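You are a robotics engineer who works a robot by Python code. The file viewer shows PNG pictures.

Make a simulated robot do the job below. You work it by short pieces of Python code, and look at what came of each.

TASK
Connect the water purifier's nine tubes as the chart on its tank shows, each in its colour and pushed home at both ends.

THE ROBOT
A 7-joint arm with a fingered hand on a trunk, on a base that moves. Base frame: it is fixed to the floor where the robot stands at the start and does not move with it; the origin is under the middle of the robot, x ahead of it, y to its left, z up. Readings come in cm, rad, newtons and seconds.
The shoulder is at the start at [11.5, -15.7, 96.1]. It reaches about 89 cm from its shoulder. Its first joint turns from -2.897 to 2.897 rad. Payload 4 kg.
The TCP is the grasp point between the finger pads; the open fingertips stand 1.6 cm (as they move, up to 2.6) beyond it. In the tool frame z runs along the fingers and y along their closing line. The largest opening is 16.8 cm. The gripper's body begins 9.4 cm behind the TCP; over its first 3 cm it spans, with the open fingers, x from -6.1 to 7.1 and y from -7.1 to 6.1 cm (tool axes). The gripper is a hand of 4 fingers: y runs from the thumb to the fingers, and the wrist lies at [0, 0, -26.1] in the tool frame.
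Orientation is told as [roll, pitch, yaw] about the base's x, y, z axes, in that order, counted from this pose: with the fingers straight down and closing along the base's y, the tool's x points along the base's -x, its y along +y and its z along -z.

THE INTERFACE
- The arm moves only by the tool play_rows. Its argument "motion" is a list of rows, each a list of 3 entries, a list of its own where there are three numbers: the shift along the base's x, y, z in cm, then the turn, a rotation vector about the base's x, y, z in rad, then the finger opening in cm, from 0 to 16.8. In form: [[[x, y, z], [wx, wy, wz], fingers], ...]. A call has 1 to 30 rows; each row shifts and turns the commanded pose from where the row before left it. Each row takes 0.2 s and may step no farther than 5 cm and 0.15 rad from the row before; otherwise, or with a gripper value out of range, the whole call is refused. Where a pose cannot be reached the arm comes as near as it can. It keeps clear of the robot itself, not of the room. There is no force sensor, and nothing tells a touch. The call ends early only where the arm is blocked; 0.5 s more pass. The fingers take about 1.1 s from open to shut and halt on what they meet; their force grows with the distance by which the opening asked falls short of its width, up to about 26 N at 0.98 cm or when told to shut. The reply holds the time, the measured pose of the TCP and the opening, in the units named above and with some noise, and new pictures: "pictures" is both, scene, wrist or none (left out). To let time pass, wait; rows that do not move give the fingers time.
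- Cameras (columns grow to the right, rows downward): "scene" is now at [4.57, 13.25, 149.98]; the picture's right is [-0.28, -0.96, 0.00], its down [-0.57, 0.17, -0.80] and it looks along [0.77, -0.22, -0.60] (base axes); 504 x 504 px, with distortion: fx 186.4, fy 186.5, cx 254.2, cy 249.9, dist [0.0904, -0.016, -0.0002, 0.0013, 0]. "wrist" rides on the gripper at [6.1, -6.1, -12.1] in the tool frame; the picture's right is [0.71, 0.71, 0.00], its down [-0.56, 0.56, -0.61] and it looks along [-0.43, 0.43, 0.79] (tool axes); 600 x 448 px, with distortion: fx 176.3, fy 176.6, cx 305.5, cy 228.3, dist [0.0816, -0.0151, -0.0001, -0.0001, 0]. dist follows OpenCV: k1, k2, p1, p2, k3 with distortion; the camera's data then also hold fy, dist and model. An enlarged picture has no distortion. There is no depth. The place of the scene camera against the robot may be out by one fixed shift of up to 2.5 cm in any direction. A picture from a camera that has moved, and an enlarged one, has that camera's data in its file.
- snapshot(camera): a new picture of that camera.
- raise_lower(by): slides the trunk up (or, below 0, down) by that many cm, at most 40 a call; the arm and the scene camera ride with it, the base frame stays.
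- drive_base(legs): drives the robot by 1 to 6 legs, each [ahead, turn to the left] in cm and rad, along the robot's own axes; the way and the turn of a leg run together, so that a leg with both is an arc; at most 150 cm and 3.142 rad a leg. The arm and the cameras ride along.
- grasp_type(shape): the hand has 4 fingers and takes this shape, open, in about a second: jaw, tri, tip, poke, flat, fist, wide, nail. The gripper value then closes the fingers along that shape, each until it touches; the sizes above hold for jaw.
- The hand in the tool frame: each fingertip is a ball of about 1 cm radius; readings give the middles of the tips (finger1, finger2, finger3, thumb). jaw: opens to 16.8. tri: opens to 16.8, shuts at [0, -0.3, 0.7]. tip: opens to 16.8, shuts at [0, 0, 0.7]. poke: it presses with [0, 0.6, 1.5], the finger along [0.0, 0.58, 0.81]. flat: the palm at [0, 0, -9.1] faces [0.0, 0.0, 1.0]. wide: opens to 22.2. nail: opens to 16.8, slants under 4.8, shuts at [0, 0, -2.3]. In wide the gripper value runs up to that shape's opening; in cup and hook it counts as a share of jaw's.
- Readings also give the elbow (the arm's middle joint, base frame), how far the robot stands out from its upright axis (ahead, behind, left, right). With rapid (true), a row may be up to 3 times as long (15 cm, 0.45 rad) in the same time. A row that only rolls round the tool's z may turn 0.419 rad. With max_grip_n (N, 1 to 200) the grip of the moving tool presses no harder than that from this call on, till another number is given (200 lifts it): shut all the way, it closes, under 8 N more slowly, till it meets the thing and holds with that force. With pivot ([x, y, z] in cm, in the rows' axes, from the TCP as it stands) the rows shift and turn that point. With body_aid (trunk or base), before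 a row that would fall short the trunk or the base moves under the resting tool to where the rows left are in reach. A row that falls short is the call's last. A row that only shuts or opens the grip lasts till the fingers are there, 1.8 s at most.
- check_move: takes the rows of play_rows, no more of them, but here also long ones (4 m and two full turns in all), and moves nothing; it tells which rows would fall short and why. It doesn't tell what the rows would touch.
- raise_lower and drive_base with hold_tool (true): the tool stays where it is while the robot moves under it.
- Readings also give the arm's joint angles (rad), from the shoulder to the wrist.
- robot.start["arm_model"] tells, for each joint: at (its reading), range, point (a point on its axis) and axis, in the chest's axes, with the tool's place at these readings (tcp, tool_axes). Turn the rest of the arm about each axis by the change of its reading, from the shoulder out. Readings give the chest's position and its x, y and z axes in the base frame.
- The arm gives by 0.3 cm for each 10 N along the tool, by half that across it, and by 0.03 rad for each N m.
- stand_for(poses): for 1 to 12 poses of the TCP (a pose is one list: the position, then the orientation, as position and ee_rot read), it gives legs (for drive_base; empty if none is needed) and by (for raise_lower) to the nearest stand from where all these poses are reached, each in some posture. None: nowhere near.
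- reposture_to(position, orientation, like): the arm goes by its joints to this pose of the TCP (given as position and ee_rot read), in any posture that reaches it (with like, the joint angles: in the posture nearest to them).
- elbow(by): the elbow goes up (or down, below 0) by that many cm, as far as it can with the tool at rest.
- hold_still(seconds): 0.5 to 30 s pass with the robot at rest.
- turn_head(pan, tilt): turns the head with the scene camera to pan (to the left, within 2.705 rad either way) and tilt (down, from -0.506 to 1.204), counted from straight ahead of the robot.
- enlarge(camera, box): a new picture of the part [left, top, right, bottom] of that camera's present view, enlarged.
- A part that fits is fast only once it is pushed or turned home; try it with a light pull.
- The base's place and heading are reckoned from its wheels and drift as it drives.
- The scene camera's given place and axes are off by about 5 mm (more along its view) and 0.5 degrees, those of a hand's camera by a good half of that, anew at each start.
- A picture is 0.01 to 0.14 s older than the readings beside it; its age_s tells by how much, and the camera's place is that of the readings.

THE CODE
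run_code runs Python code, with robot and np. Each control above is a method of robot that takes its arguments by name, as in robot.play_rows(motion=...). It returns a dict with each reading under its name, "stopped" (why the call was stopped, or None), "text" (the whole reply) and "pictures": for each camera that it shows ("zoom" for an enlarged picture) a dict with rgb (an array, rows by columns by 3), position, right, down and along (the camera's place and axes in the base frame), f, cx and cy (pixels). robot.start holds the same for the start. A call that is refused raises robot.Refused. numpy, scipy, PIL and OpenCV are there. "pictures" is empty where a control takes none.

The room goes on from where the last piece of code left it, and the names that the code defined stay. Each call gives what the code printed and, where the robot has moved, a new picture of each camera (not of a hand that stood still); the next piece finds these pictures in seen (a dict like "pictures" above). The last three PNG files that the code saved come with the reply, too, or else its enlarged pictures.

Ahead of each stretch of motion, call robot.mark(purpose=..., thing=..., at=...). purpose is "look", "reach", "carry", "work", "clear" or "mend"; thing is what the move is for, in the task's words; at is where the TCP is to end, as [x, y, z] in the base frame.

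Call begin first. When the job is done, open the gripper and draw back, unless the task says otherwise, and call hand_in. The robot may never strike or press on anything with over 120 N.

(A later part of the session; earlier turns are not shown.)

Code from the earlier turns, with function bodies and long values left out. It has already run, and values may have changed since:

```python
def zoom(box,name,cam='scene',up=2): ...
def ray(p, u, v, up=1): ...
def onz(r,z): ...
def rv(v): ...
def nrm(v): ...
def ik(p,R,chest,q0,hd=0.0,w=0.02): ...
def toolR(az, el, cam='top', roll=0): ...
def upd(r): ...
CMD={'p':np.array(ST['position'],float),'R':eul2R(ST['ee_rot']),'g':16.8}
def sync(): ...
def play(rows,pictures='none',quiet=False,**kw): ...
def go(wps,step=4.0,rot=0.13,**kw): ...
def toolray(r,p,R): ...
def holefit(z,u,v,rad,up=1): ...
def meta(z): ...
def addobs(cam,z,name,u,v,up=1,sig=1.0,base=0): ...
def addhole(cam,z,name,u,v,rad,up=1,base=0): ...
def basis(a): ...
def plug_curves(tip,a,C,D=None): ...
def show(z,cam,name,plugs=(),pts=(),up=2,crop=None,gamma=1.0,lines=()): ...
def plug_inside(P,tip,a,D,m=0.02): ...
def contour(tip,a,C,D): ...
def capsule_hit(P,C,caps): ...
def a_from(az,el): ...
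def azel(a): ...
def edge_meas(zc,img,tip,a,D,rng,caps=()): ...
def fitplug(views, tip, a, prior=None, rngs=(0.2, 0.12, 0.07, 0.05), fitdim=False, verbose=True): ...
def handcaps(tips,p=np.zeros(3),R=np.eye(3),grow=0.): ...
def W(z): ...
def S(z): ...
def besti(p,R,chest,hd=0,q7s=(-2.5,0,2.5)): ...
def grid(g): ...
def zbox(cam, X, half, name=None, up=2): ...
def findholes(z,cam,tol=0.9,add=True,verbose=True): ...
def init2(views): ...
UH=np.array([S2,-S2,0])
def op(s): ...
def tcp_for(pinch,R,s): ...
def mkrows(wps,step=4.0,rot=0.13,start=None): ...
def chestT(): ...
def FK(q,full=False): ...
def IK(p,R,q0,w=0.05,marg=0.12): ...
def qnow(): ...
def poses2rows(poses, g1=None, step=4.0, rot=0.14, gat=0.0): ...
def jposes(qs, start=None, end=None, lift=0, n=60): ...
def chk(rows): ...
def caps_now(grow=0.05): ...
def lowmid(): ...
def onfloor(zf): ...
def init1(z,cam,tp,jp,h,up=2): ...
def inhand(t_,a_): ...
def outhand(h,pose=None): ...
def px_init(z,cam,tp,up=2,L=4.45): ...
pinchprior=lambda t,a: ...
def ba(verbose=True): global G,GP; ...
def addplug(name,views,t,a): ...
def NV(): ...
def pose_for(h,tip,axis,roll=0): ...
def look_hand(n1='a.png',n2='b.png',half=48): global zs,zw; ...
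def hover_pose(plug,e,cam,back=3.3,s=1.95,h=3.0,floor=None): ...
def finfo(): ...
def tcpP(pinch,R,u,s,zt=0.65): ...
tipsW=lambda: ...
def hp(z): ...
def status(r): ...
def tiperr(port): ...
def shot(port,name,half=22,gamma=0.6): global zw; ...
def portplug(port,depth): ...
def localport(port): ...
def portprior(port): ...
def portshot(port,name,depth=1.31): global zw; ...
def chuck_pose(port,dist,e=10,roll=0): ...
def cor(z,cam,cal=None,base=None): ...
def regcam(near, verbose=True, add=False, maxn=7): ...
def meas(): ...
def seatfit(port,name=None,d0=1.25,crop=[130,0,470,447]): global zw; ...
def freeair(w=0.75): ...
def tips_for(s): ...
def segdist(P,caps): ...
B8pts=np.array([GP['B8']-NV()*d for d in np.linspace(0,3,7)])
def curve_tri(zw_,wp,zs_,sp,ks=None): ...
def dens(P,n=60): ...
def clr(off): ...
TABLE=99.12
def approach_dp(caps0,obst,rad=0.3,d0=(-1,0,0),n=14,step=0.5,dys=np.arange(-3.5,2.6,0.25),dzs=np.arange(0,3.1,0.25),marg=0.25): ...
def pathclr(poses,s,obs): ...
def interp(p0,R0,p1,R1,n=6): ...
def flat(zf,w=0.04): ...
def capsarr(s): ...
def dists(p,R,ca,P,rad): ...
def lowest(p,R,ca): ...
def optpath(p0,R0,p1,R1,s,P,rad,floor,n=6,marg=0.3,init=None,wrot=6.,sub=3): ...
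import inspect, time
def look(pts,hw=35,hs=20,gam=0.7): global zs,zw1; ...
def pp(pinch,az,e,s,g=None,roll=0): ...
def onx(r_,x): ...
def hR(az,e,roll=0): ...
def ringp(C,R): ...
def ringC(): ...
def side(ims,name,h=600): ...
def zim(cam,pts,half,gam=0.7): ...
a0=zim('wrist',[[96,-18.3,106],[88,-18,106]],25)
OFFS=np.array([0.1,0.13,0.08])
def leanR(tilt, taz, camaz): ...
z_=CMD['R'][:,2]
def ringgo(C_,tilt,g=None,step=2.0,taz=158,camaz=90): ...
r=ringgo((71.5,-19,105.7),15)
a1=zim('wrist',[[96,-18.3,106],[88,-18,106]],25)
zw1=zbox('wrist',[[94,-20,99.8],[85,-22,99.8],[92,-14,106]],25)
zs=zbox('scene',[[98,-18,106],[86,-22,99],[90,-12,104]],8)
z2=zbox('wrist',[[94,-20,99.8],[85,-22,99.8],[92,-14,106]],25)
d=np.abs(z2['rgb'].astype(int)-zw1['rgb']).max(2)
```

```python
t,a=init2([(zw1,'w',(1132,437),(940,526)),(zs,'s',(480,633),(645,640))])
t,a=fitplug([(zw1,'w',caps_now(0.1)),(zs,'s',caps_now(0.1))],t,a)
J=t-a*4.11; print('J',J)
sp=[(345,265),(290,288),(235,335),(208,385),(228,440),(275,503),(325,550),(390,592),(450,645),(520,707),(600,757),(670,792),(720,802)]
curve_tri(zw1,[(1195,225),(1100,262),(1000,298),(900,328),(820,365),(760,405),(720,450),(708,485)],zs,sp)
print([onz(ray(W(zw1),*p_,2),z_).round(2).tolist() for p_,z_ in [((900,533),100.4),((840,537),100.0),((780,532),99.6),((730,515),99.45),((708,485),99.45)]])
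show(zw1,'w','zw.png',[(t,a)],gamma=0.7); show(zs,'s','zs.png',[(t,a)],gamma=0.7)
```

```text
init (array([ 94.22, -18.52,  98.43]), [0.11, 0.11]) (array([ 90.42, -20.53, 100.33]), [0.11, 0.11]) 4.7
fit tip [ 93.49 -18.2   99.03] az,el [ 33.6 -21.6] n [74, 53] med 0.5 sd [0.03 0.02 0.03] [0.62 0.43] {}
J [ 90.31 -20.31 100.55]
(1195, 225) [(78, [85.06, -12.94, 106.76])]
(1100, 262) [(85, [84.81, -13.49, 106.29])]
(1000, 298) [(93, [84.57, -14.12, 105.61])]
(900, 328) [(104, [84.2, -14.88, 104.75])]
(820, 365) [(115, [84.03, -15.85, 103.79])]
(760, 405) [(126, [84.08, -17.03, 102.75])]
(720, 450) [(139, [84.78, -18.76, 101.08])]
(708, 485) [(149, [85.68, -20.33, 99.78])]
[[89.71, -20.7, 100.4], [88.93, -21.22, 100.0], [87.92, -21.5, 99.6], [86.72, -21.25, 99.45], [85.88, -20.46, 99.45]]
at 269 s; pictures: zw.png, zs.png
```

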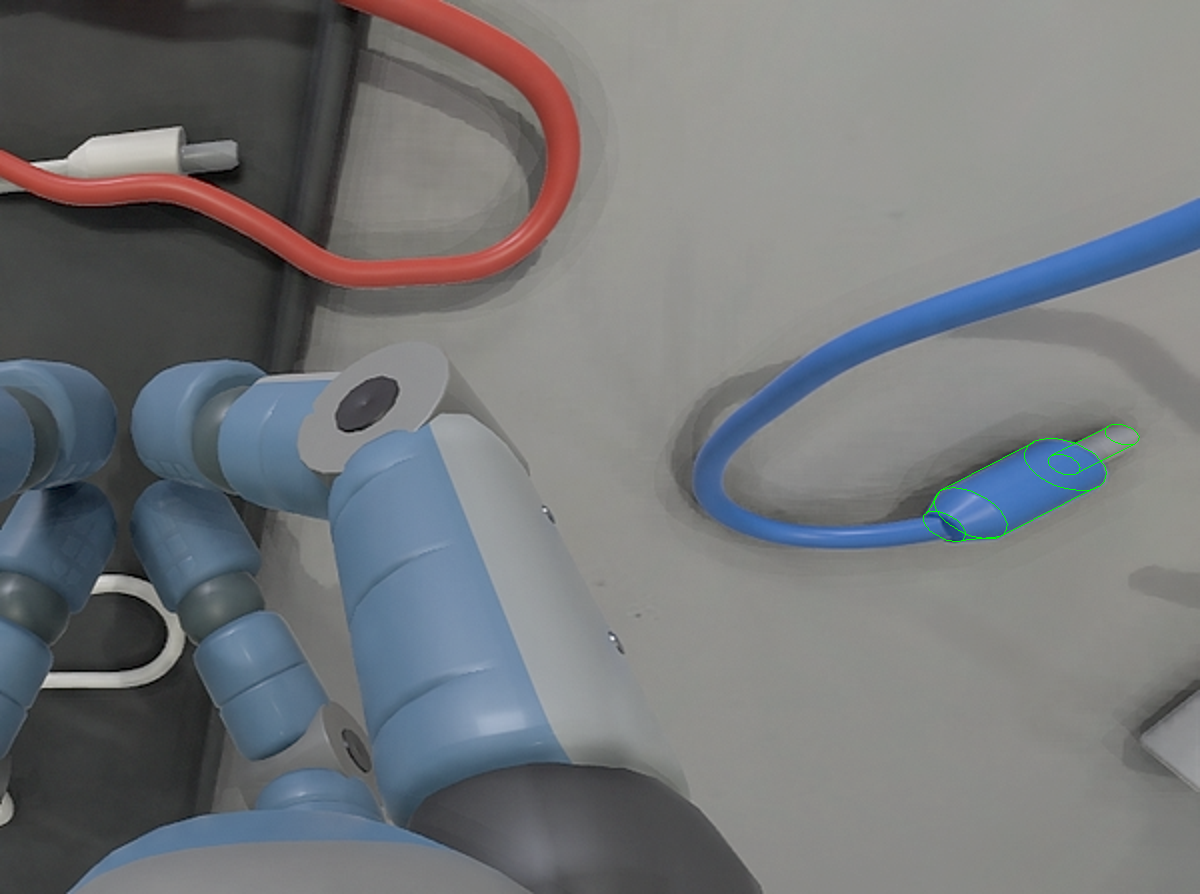

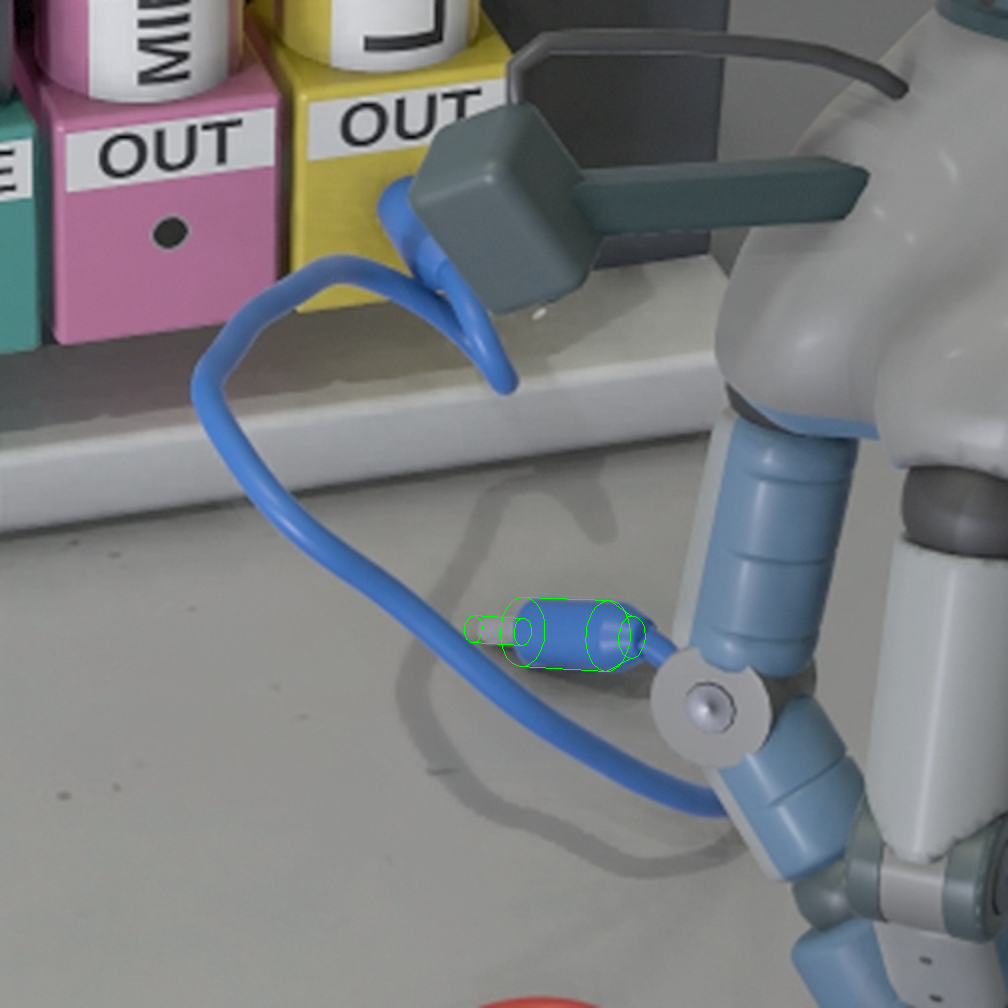

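```python
PL=(t+[-0.12,-0.03,0.15],a)
near=np.array([[90.2,-20.35,100.65],[89.71,-20.7,100.4],[88.93,-21.22,100.0],[87.92,-21.5,99.6],[86.72,-21.25,99.45],[85.8,-20.4,99.6],[84.78,-18.76,101.08],[84.08,-17.03,102.75],[84.03,-15.85,103.79],[84.2,-14.88,104.75],[84.57,-14.12,105.61],[85.06,-12.94,106.76]])
arch=np.array([onx(ray(S(zs),*p_,2),x) for p_,x in [((325,550),86.0),((275,503),87.3),((228,440),89),((208,385),90.6),((235,335),92.3),((290,288),94.2),((345,265),95.8),((400,285),97.0),((450,320),97.0),((490,370),95.5),((505,385),94.5)]]); print(arch)
PT=dens(np.r_[near,arch],150)
Rh=toolR(35,60,'top'); pinch=PL[0]-PL[1]*3.05; print('pinch',pinch)
ph=tcpP(pinch+[-0.5,-3.5,4.0],Rh,Rh@UH,1.8)-OFFS
q0=qnow(); q1,er=IK(ph,Rh,[0.55,-0.45,0.45,1.4,-0.4,0.8,1.7]); print(q0,q1,er)
poses=jposes([q0,q1],end=(ph,Rh),lift=2.0); rows=poses2rows(poses,3.1,rot=0.14); chk(rows)
print(np.array([dists(p_+OFFS,R_,capsarr(1.8),np.r_[PT,B8pts],0.3).min() for p_,R_ in poses[::4]]).round(1)); print(np.array([p_ for p_,R_ in poses[::8]]))
```

```text
[[ 86.   -12.31 106.97]
 [ 87.3  -11.78 107.25]
 [ 89.   -11.42 107.63]
 [ 90.6  -11.54 107.83]
 [ 92.3  -12.61 107.73]
 [ 94.2  -14.33 107.38]
 [ 95.8  -16.01 106.69]
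 [ 97.   -17.63 105.27]
 [ 97.   -18.74 104.25]
 [ 95.5  -19.07 103.89]
 [ 94.5  -19.01 104.15]]
pinch [ 91.01 -19.8  100.31]
[ 0.66 -0.46  0.59  1.06  0.24  1.75  0.33] [ 0.55 -0.    0.94  0.61 -1.05  1.02  2.27] 1.83
10 rows: would fall short: row 6, 7, 8, 9, 10 (row 6: the arm can't take that pose from this posture; short by 1.3 cm and 0.07 rad; no clear posture reaches the last pose from here; it does with the base 10.0 cm ahead and 0.0 to the left; 
[7.3 6.1 5.4 5.2 4.9 4.7 4.8 4.4 4.3 4.5 4.3 4.  3.8 3.  2.3]
[[ 71.54 -19.19 106.2 ]
 [ 75.13 -21.51 106.06]
 [ 78.73 -23.27 106.07]
 [ 82.18 -24.42 106.11]
 [ 85.3  -24.95 106.11]
 [ 87.94 -24.88 106.03]
 [ 89.95 -24.28 105.88]
 [ 91.18 -23.21 105.73]]
at 269 s; pictures: scene, wrist
```

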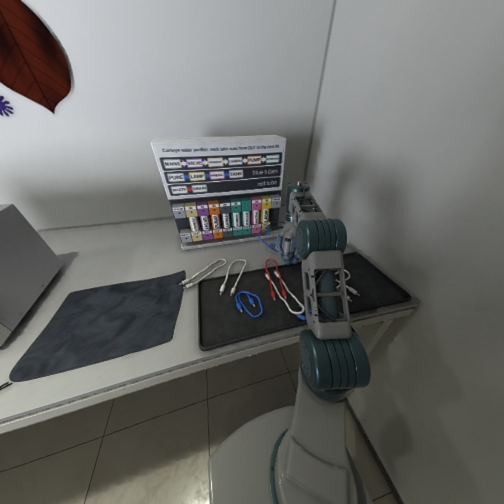

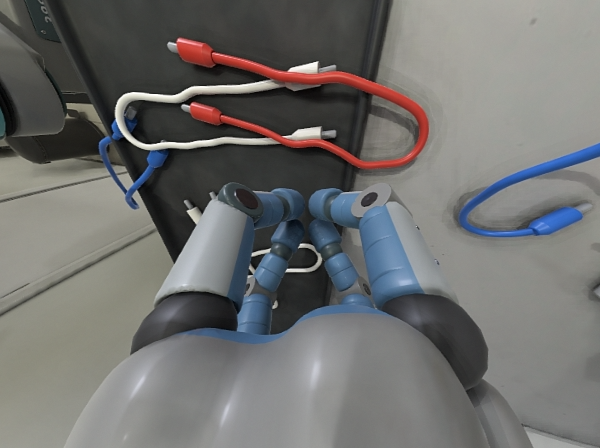

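```python
farm=np.linalg.norm(PT-pinch,axis=1)>3.5
for az in (22,30,38):
    for e in (35,42,50,56,62):
        R=toolR(az,e); p=tcpP(np.r_[pinch[:2],100.2],R,R@UH,1.8); qq,er=IK(p,R,[0.55,-0.3,0.55,1.3,-0.7,0.7,2.0])
        d=dists(p,R,capsarr(1.8),PT[farm],0.3); print(az,e,'clr',d.min().round(2),PT[farm][d.argmin()],'low',lowest(p,R,capsarr(1.8)).round(2),qq,er)
```

```text
22 35 clr -1.21 [ 84.6  -18.3  101.52] low 99.2 [ 0.73 -0.23  0.63  1.56 -0.7   0.17  1.88] 0.0
22 42 clr -1.66 [ 84.46 -17.97 101.84] low 99.2 [ 0.69 -0.22  0.63  1.46 -0.64  0.35  1.95] 0.0
22 50 clr -1.05 [ 84.33 -17.64 102.16] low 99.19 [ 0.64 -0.2   0.66  1.3  -0.59  0.57  2.01] 0.0
22 56 clr -0.57 [ 84.19 -17.31 102.48] low 99.19 [ 0.59 -0.18  0.72  1.16 -0.57  0.74  2.06] 0.0
22 62 clr -0.09 [ 84.13 -17.15 102.64] low 99.19 [ 0.54 -0.14  0.8   0.97 -0.59  0.93  2.13] 0.0
30 35 clr -1.12 [ 84.81 -18.8  101.04] low 99.2 [ 0.75 -0.19  0.75  1.37 -0.85  0.29  1.86] 0.0
30 42 clr -0.95 [ 84.6  -18.3  101.52] low 99.2 [ 0.71 -0.19  0.74  1.28 -0.8   0.46  1.93] 0.0
30 50 clr -0.61 [ 84.46 -17.97 101.84] low 99.19 [ 0.65 -0.17  0.77  1.13 -0.76  0.66  2.  ] 0.0
30 56 clr -0.27 [ 84.4  -17.81 102.  ] low 99.19 [ 0.59 -0.13  0.83  0.97 -0.77  0.83  2.08] 0.0
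30 62 clr 0.09 [ 95.2  -19.05 103.97] low 99.19 [ 0.48 -0.01  0.98  0.64 -0.93  1.05  2.27] 0.01
38 35 clr -0.68 [ 85.11 -19.28 100.61] low 99.2 [ 0.74 -0.14  0.9   1.1  -1.03  0.43  1.9 ] 0.0
38 42 clr -0.26 [ 85.01 -19.12 100.75] low 99.2 [ 0.69 -0.13  0.9   1.01 -1.    0.59  1.98] 0.0
38 50 clr -0.18 [ 94.5  -19.01 104.15] low 99.19 [ 0.61 -0.07  0.95  0.8  -1.02  0.79  2.11] 0.0
38 56 clr -0.3 [ 94.73 -19.03 104.09] low 99.19 [ 0.52  0.01  1.04  0.59 -1.1   0.95  2.25] 0.34
38 62 clr -0.34 [ 95.2  -19.05 103.97] low 99.19 [ 0.48  0.01  1.    0.61 -1.01  1.04  2.21] 0.97
at 269 s; pictures: none, as the robot has not moved
```

```python
Rh=toolR(27,50,'top')
ph=tcpP(pinch+[-0.6,-1.3,3.0],Rh,Rh@UH,1.8)-OFFS
q0=qnow(); q1,er=IK(ph,Rh,[0.6,-0.25,0.65,1.2,-0.7,0.7,2.0]); print(q1,er)
qm,er=IK(np.array([80,-23,107.5]),leanR(12,0,62),(q0+q1)/2); print(qm,er)
poses=jposes([q0,qm,q1],end=(ph,Rh),lift=0.8); rows=poses2rows(poses,3.1,rot=0.14); r=chk(rows)
cl=np.array([dists(p_+OFFS,R_,capsarr(1.8),np.r_[PT,B8pts],0.3).min() for p_,R_ in poses[::3]]).round(1); print(cl); print(np.array([p_ for p_,R_ in poses[::8]]))
```

```text
[ 0.67 -0.17  0.72  1.11 -0.78  0.71  2.08] 0.0
[ 0.69 -0.38  0.46  1.22 -0.21  1.25  1.16] 0.0
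11 rows: every row is in reach
[7.3 7.2 7.1 7.2 7.2 7.2 6.8 6.5 6.2 6.1 5.5 4.9 4.4 4.2 4.2 4.2 3.7 3.4 2.8 1.9]
[[ 71.54 -19.19 106.2 ]
 [ 73.22 -21.06 106.99]
 [ 75.44 -22.37 107.4 ]
 [ 78.26 -22.98 107.81]
 [ 81.61 -22.84 108.45]
 [ 84.83 -22.41 108.2 ]
 [ 87.75 -21.82 107.08]
 [ 90.31 -21.09 105.5 ]]
at 269 s; pictures: scene, wrist
```

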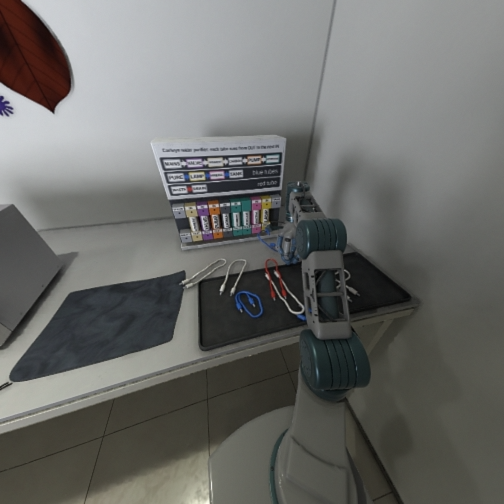

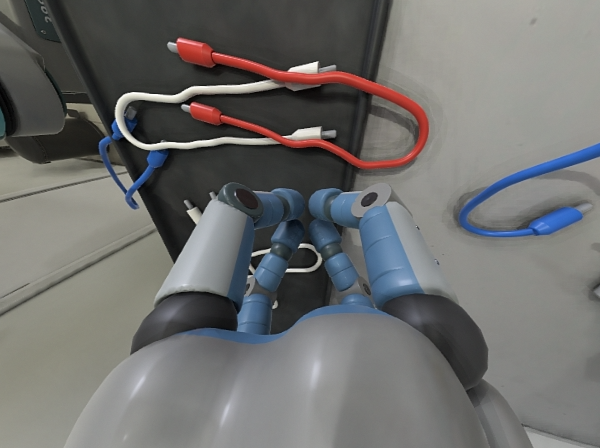

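```python
robot.mark(purpose='reach',thing='blue tube, second plug',at=[float(x) for x in ph])
zsA=zs; spA=[(505,385),(490,370),(450,320),(400,285)]+sp
r=play(rows)
if 'out of reach' in r['text']: print('SHORT'); sync()
zw1=zbox('wrist',[PL[0],J],45); show(zw1,'w','zw.png',[PL],gamma=0.7,lines=[PT])
zw2=zoom([0,40,400,340],'zw2.png',cam='wrist'); show(zw2,'w','zw2.png',gamma=0.7,lines=[PT])
```

```text
t 271.4 stop None cmd [ 91.16 -20.79 104.88] read-cmd [-0.08  0.21  0.39] g 3.17 q [ 0.73 -0.24  0.74  1.06 -0.79  0.73  2.11]
   err [-0.05  0.12  0.34] [0.   0.   0.01]
at 271 s; pictures: scene, wrist, zw.png, zw2.png
```

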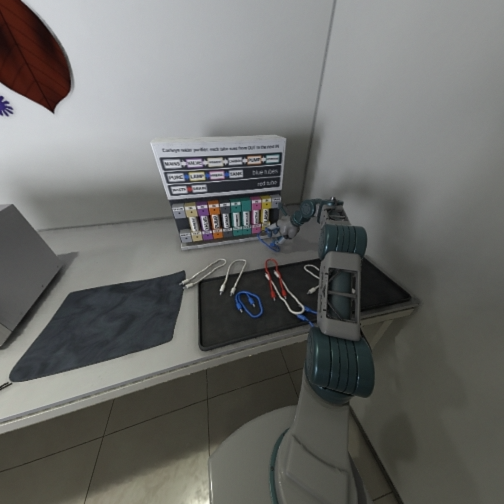

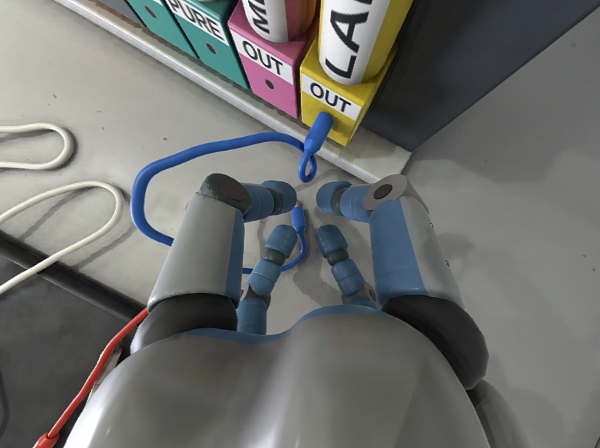

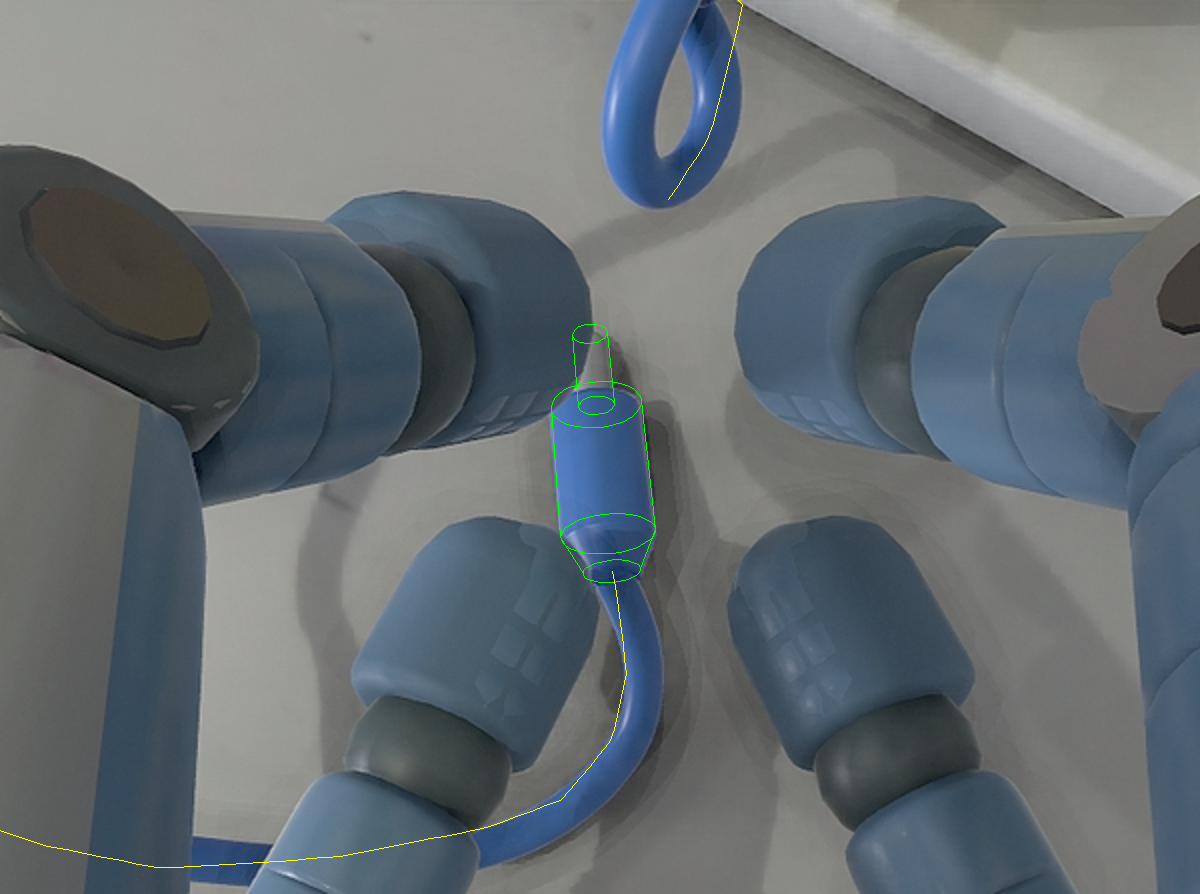

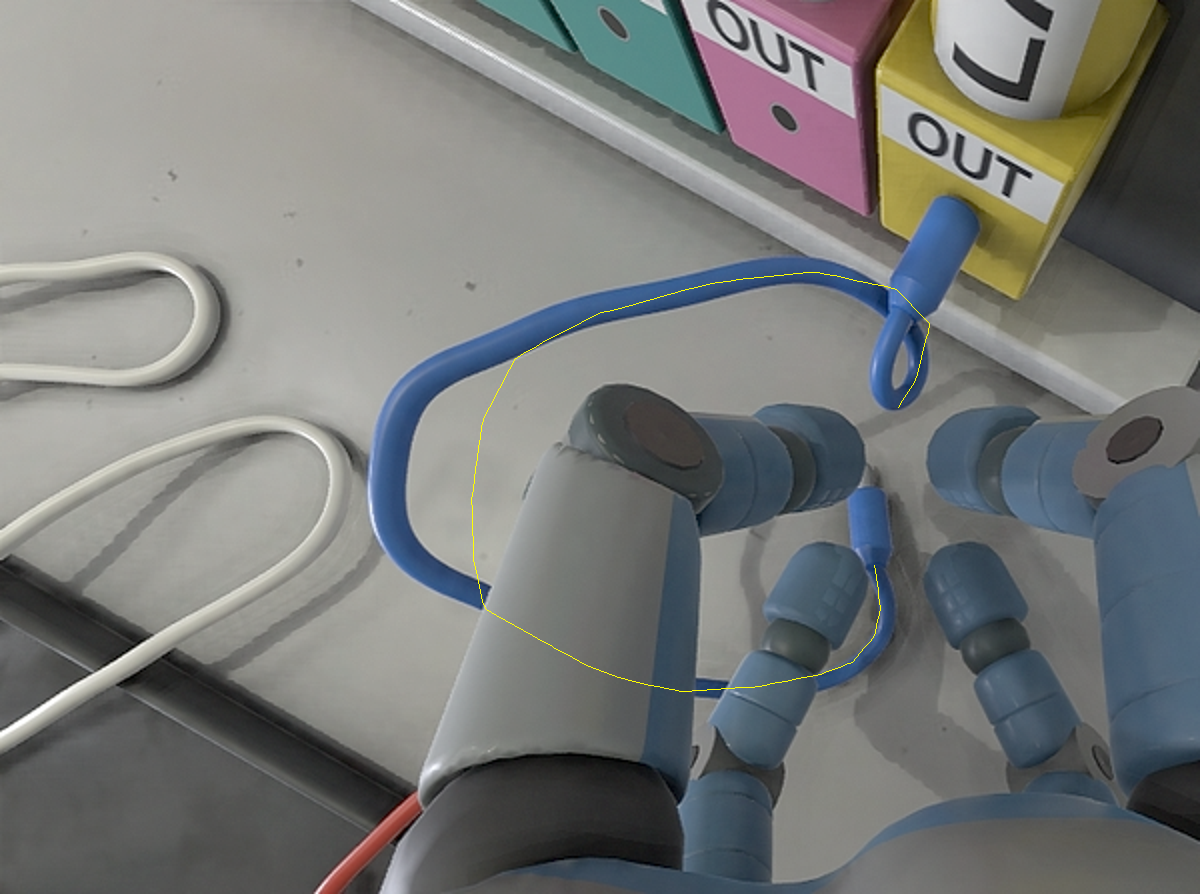

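```python
curve_tri(zw2,[(480,598),(410,560),(388,490),(400,400),(460,360),(560,320),(680,290),(790,268),(870,290)],zsA,spA)
curve_tri(zw1,[(210,858),(500,848),(590,800),(635,730),(640,650)],zsA,spA)
zs=zbox('scene',[PL[0],J],14)
pri=lambda t_,a_:[(min(t_[2]-0.24,(t_-a_*1.31)[2]-0.7*np.sqrt(1-a_[2]**2))-TABLE)/0.05,(np.degrees(np.arcsin(a_[2]))+20)/2]
t,a=fitplug([(zw1,'w',caps_now(0.1))],*PL,prior=pri); PL=(t,a); print('J',t-a*4.11)
show(zw1,'w','zw.png',[PL],gamma=0.7); show(zs,'s','zs.png',[PL],gamma=0.7); finfo()
```

```text
(480, 598) [(8, [86.63, -15.1, 110.49]), (89, [85.27, -12.75, 106.84])]
(410, 560) [(16, [86.93, -14.38, 111.27]), (78, [85.65, -11.65, 107.83])]
(388, 490) [(24, [87.79, -13.72, 111.49]), (66, [86.96, -11.04, 108.5])]
(400, 400) [(39, [88.96, -12.28, 110.53]), (47, [88.9, -11.53, 109.82]), (54, [88.78, -10.96, 109.12])]
(460, 360) [(47, [89.99, -11.78, 109.24])]
(560, 320) [(46, [91.68, -12.42, 108.27])]
(680, 290) [(39, [93.68, -13.87, 107.54]), (54, [94.23, -12.7, 105.55])]
(790, 268) [(31, [95.55, -15.55, 106.85]), (59, [97.22, -13.79, 102.74])]
(870, 290) [(22, [96.42, -17.18, 105.81]), (70, [99.18, -15.43, 99.55])]
(210, 858) [(133, [84.33, -17.44, 102.28])]
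(500, 848) []
(590, 800) []
(635, 730) []
(640, 650) [(144, [89.22, -21.24, 97.18])]
fit tip [ 93.24 -18.29  99.38] az,el [ 34.  -23.5] n [38] med 0.26 sd [0.06 0.04 0.05] [0.41 3.2 ] {}
J [ 90.12 -20.39 101.02]
g 3.17 tips(u,w,z): cam side [ 1.71 -1.7   0.61] [1.82 1.7  0.58] far side [-1.82 -1.85  0.75] [-1.82  1.77  0.54] z world [105.85 103.47 103.64 105.95]
at 271 s; pictures: zw.png, zs.png
```

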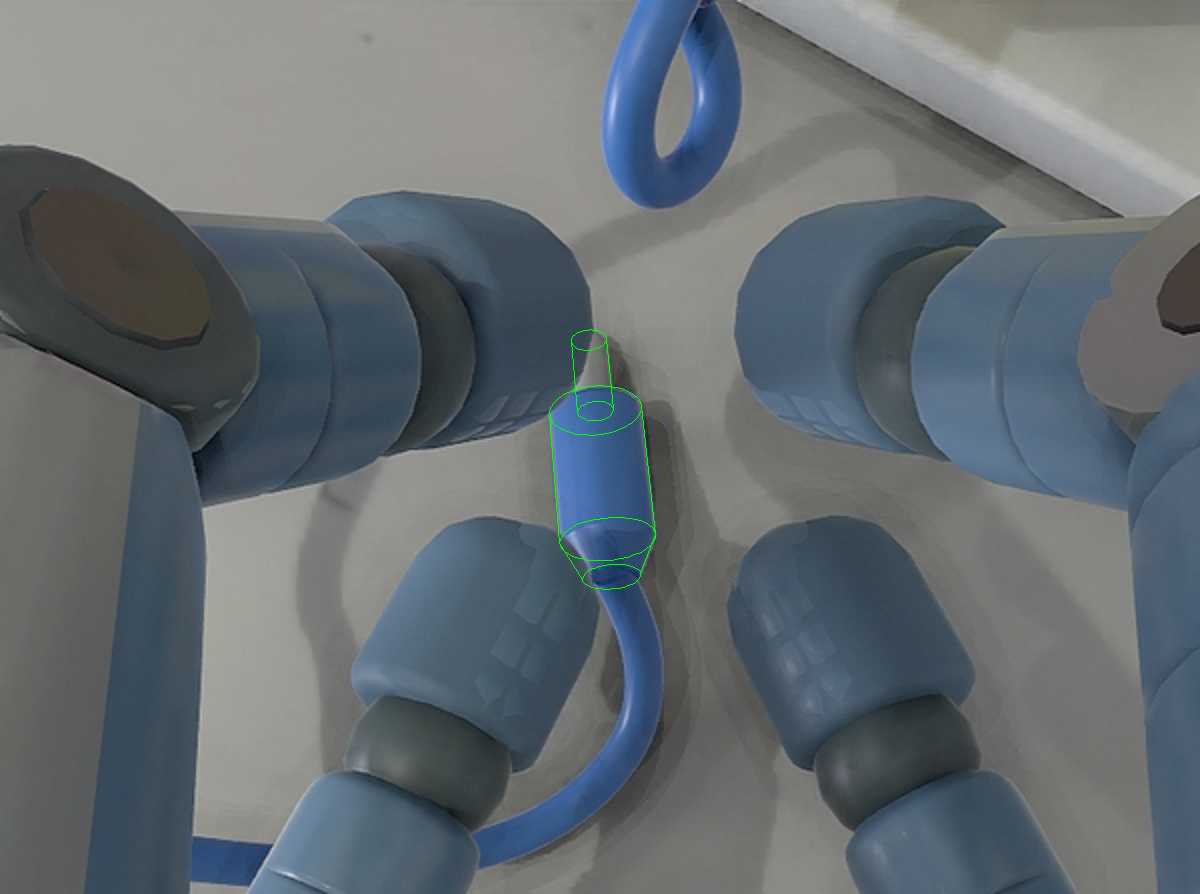

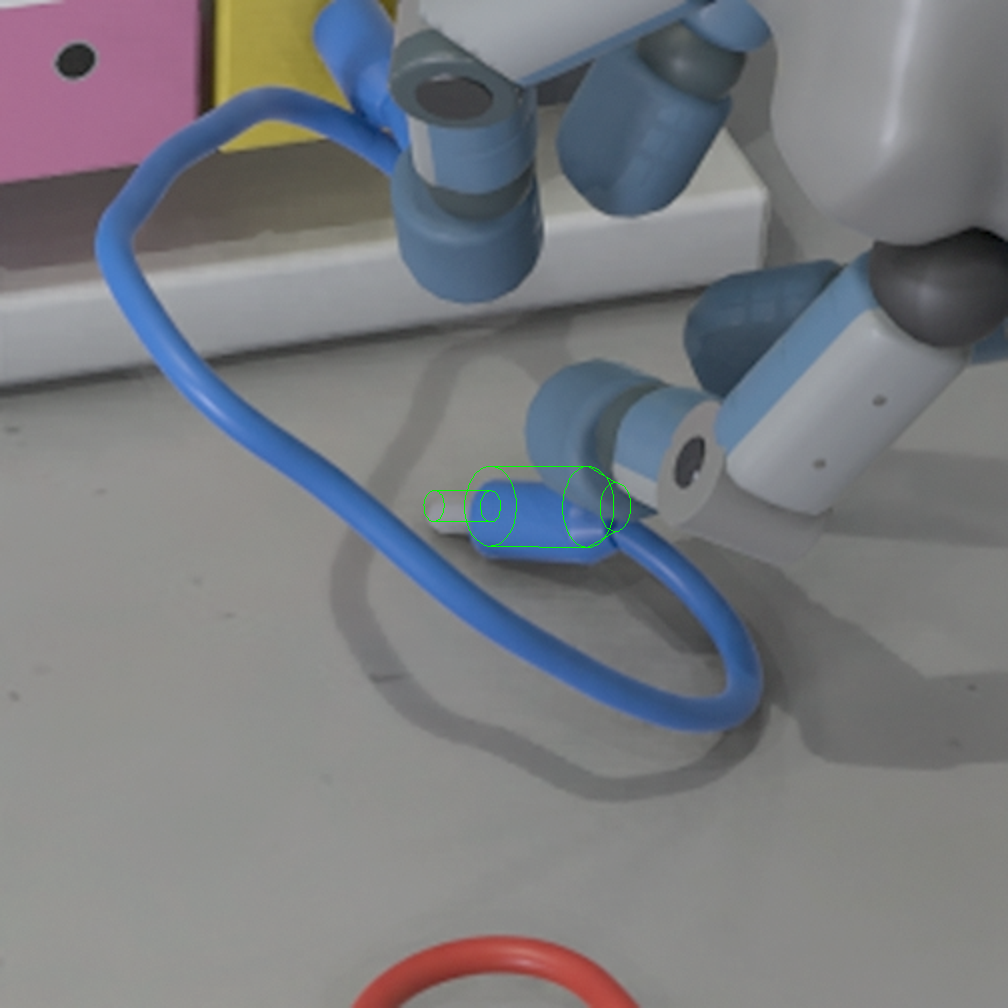

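```python
OFFS=np.array([-0.03,0.15,0.28])
pinch=PL[0]-PL[1]*3.1; pinch[2]=100.35; print(pinch)
w1=pp(pinch+[-0.1,-0.1,1.7],31,54,1.8,3.1); w2=pp(pinch,32,55,1.8,3.1)
near2=np.array([[88.9,-21.45,100.1],[87.9,-21.75,99.6],[86.6,-21.45,99.45],[85.7,-20.5,99.6],[84.78,-18.9,101.0],[84.25,-17.3,102.5],[84.03,-15.85,103.79],[84.2,-14.88,104.75]]); P2=dens(near2,60)
for w in (w1,w2): print(dists(w[0]+OFFS,w[1],capsarr(1.8),P2,0.3).min(),IK(w[0],w[1],qnow()))
rows=mkrows([w1,w2],1.2,0.1); rr=chk(rows)
assert 'every row' in rr['text']
robot.mark(purpose='reach',thing='blue tube, second plug',at=[float(x) for x in w2[0]])
r=play(rows); finfo(); print('lowmid',lowmid())
zw1=zbox('wrist',[PL[0],J],45); zs=zbox('scene',[PL[0],J],14)
t,a=fitplug([(zw1,'w',caps_now(0.1))],*PL,prior=pri); print('J',t-a*4.11); d=lowmid()-t; print('back',-d@a,'left',d@nrm(np.cross([0,0,1],a)),'up',d@np.cross(a,nrm(np.cross([0,0,1],a))))
show(zw1,'w','zw.png',[(t,a)],gamma=0.7); show(zs,'s','zs.png',[(t,a)],gamma=0.7)
```

```text
[ 90.88 -19.87 100.35]
1.128500918002154 (array([ 0.66, -0.19,  0.84,  0.91, -0.84,  0.84,  2.13]), 0.0)
-0.07116298392139003 (array([ 0.66, -0.2 ,  0.87,  0.91, -0.82,  0.83,  2.09]), 0.0)
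4 rows: every row is in reach
t 272.7 stop None cmd [ 91.85 -19.44 101.63] read-cmd [0.01 0.13 0.45] g 3.17 q [ 0.65 -0.18  0.88  0.87 -0.85  0.85  2.12]
   err [-0.15  0.11  0.34] [0.   0.   0.01]
g 3.17 tips(u,w,z): cam side [ 1.71 -1.7   0.61] [1.82 1.7  0.58] far side [-1.82 -1.85  0.75] [-1.82  1.77  0.54] z world [102.45 100.31 100.48 102.54]
lowmid [ 90.77 -19.97 100.39]
fit tip [ 93.08 -18.25  99.39] az,el [ 34.6 -22.9] n [68] med 0.41 sd [0.01 0.01 0.04] [0.24 0.92] {}
J [ 89.97 -20.4  100.99]
back 3.044502402041476 left -0.10254536191735926 up -0.19202920781503546
at 273 s; pictures: scene, wrist, zw.png, zs.png
```

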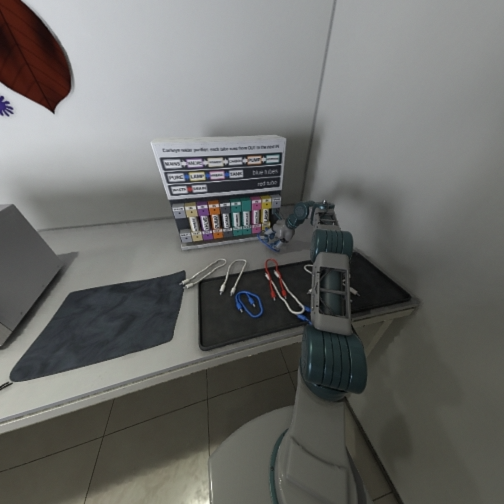

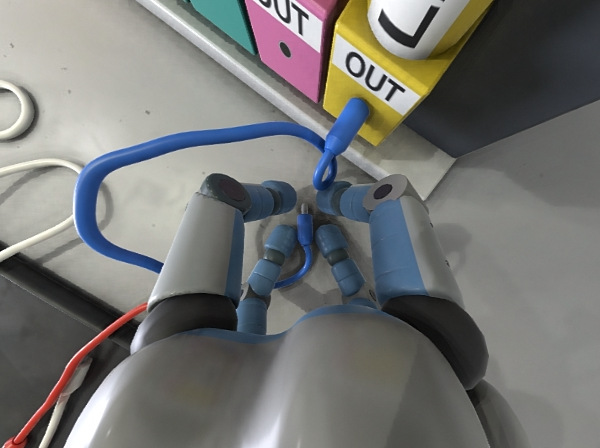

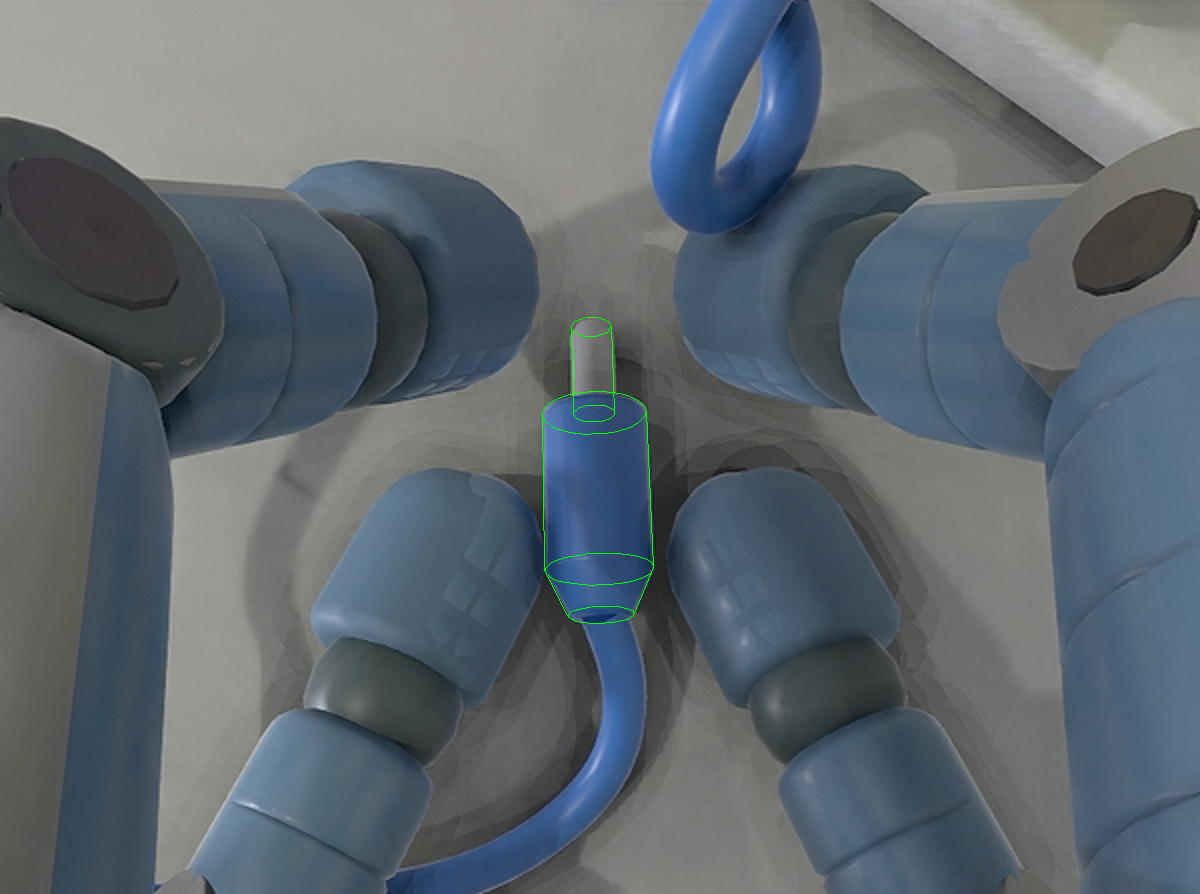

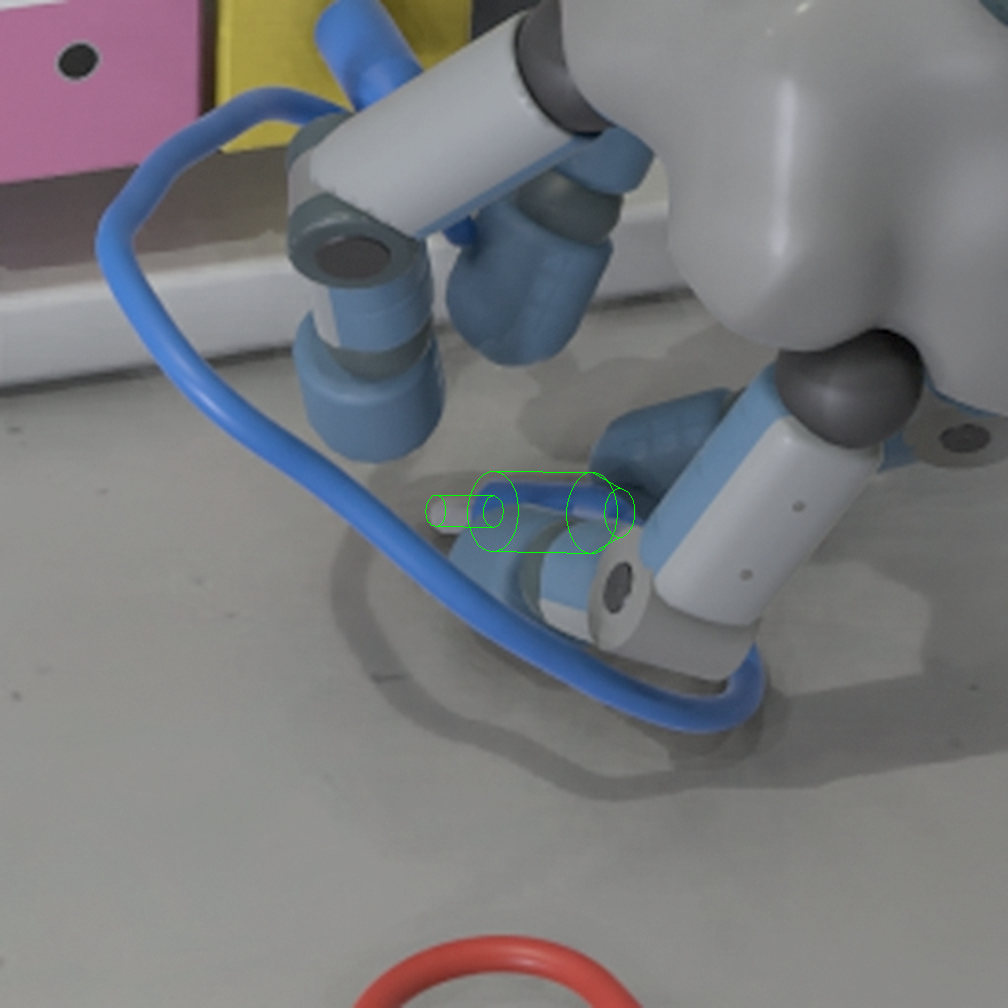

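```python
l=nrm(np.cross([0,0,1],a)); d=nrm(a*[1,1,0])*0.05+l*0.08+[0,0,-0.08]
r=play([[d.tolist(),[0,0,0],2.6],[[0,0,0],[0,0,0],1.1]],max_grip_n=12); finfo()
zw1=zbox('wrist',[PL[0],J],45); zs=zbox('scene',[PL[0],J],14)
t,a=fitplug([(zw1,'w',caps_now(0.1))],t,a,prior=pri); d=lowmid()-t; print('back',-d@a,'left',d@nrm(np.cross([0,0,1],a)),'up',d@np.cross(a,nrm(np.cross([0,0,1],a))))
show(zw1,'w','zw.png',[(t,a)],gamma=0.7); show(zs,'s','zs.png',[(t,a)],gamma=0.7)
```

```text
t 278.0 stop None cmd [ 91.84 -19.35 101.55] read-cmd [-0.12  0.07  0.39] g 1.95 q [ 0.65 -0.18  0.88  0.88 -0.85  0.85  2.12]
   err [0.01 0.04 0.3 ] [0.   0.   0.01]
g 1.95 tips(u,w,z): cam side [ 0.68 -0.58  0.26] [0.72 0.76 0.28] far side [-1.39 -1.43  0.6 ] [-1.23  1.19  0.59] z world [102.03 100.56 100.66 102.04]
fit tip [ 90.12 -16.91  99.36] az,el [ 84.7 -19.9] n [6] med 0.17 sd [0.28 0.06 0.05] [4.86 2.  ] {}
back 3.032505496211018 left -1.4411298997621036 up 0.2339435027804457
at 279 s; pictures: scene, wrist, zw.png, zs.png
```

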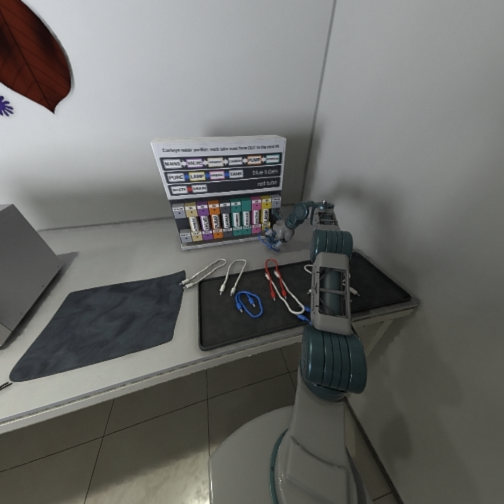

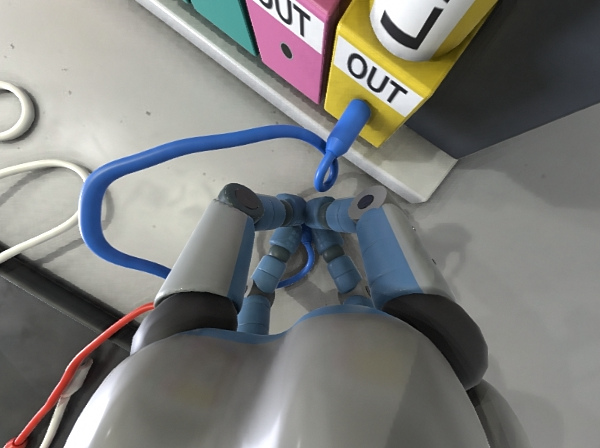

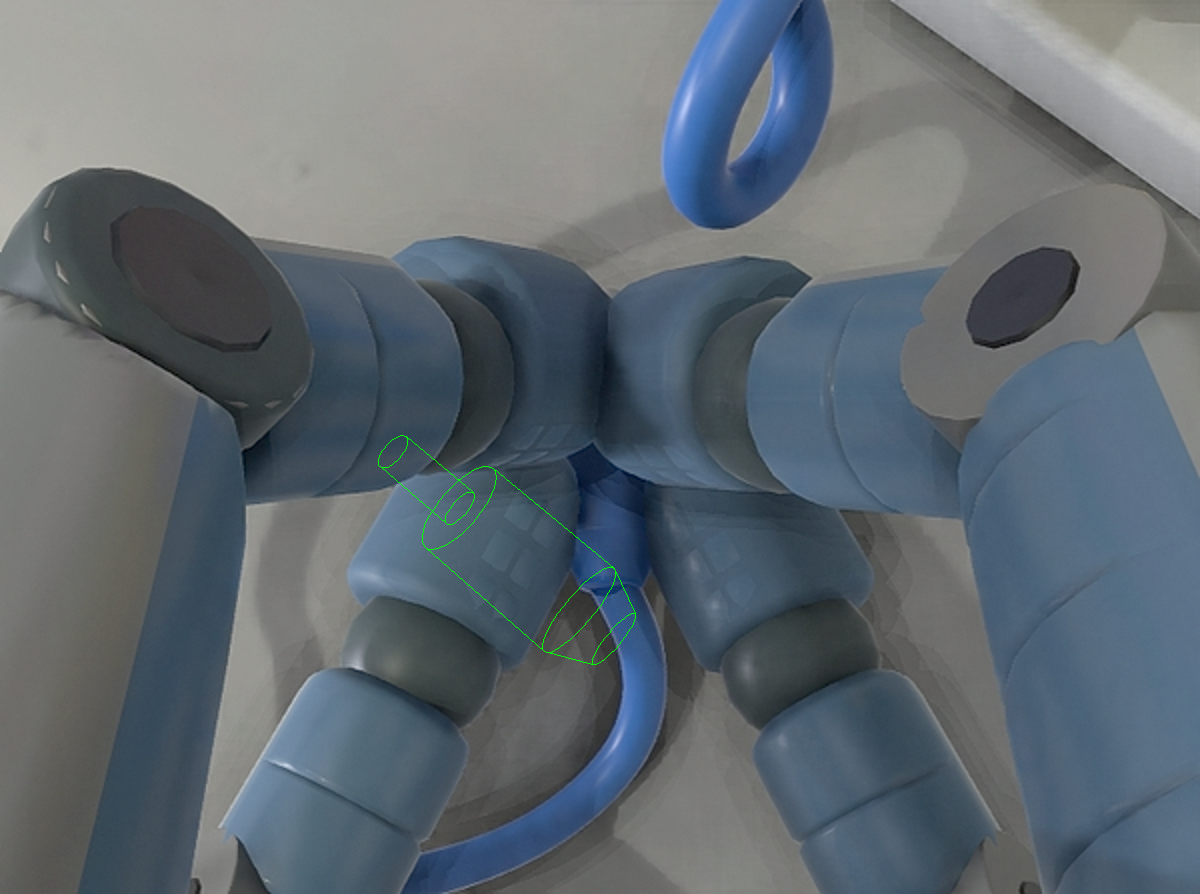

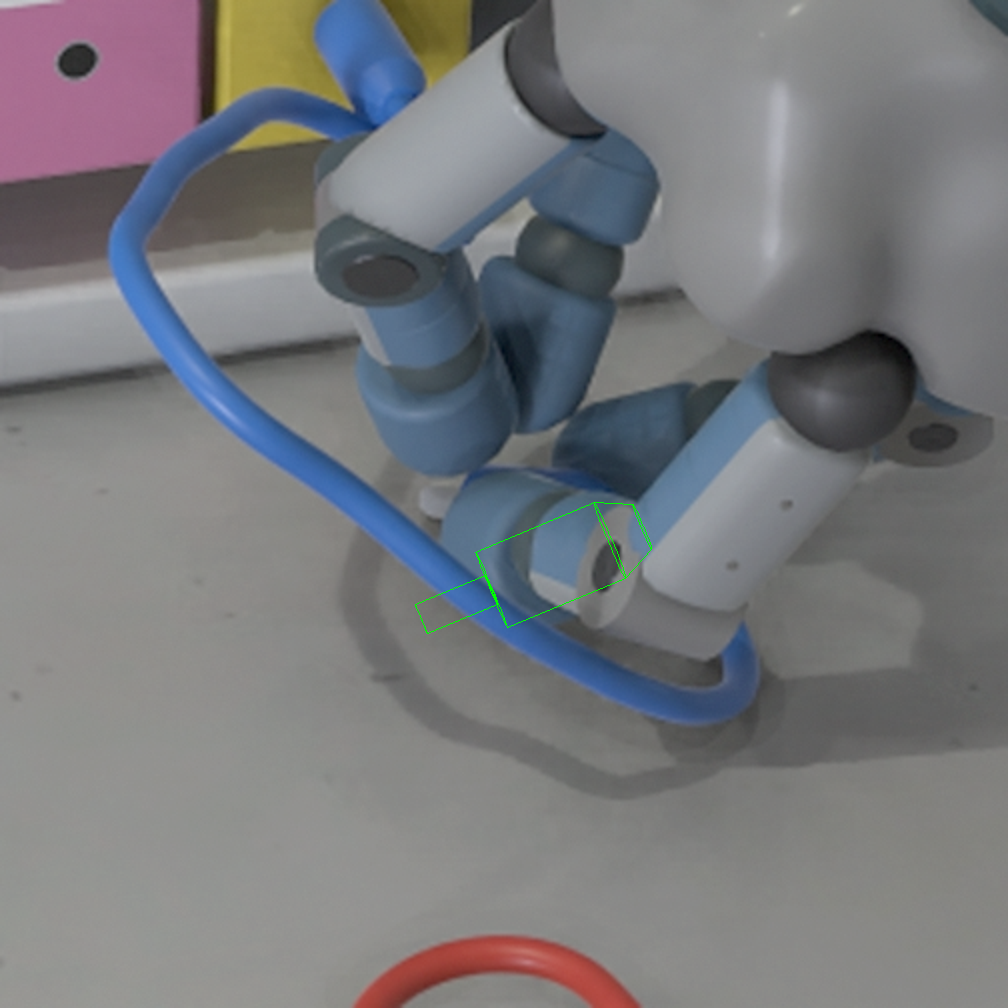

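```python
r=play([[[0,0,0],[0,0,0],1.5]]); finfo()
zw1=zbox('wrist',[PL[0],J],45); zs=zbox('scene',[PL[0],J],14)
show(zw1,'w','zw.png',gamma=0.6); show(zs,'s','zs.png',gamma=0.7)
```

```text
t 282.1 stop None cmd [ 91.84 -19.35 101.55] read-cmd [-0.12  0.07  0.39] g 1.88 q [ 0.65 -0.18  0.88  0.88 -0.85  0.85  2.12]
   err [0.01 0.04 0.3 ] [0.   0.   0.01]
g 1.88 tips(u,w,z): cam side [ 0.68 -0.58  0.26] [0.8  0.83 0.28] far side [-1.39 -1.43  0.6 ] [-1.23  1.19  0.59] z world [102.03 100.56 100.66 102.08]
at 282 s; pictures: scene, wrist, zw.png, zs.png
```

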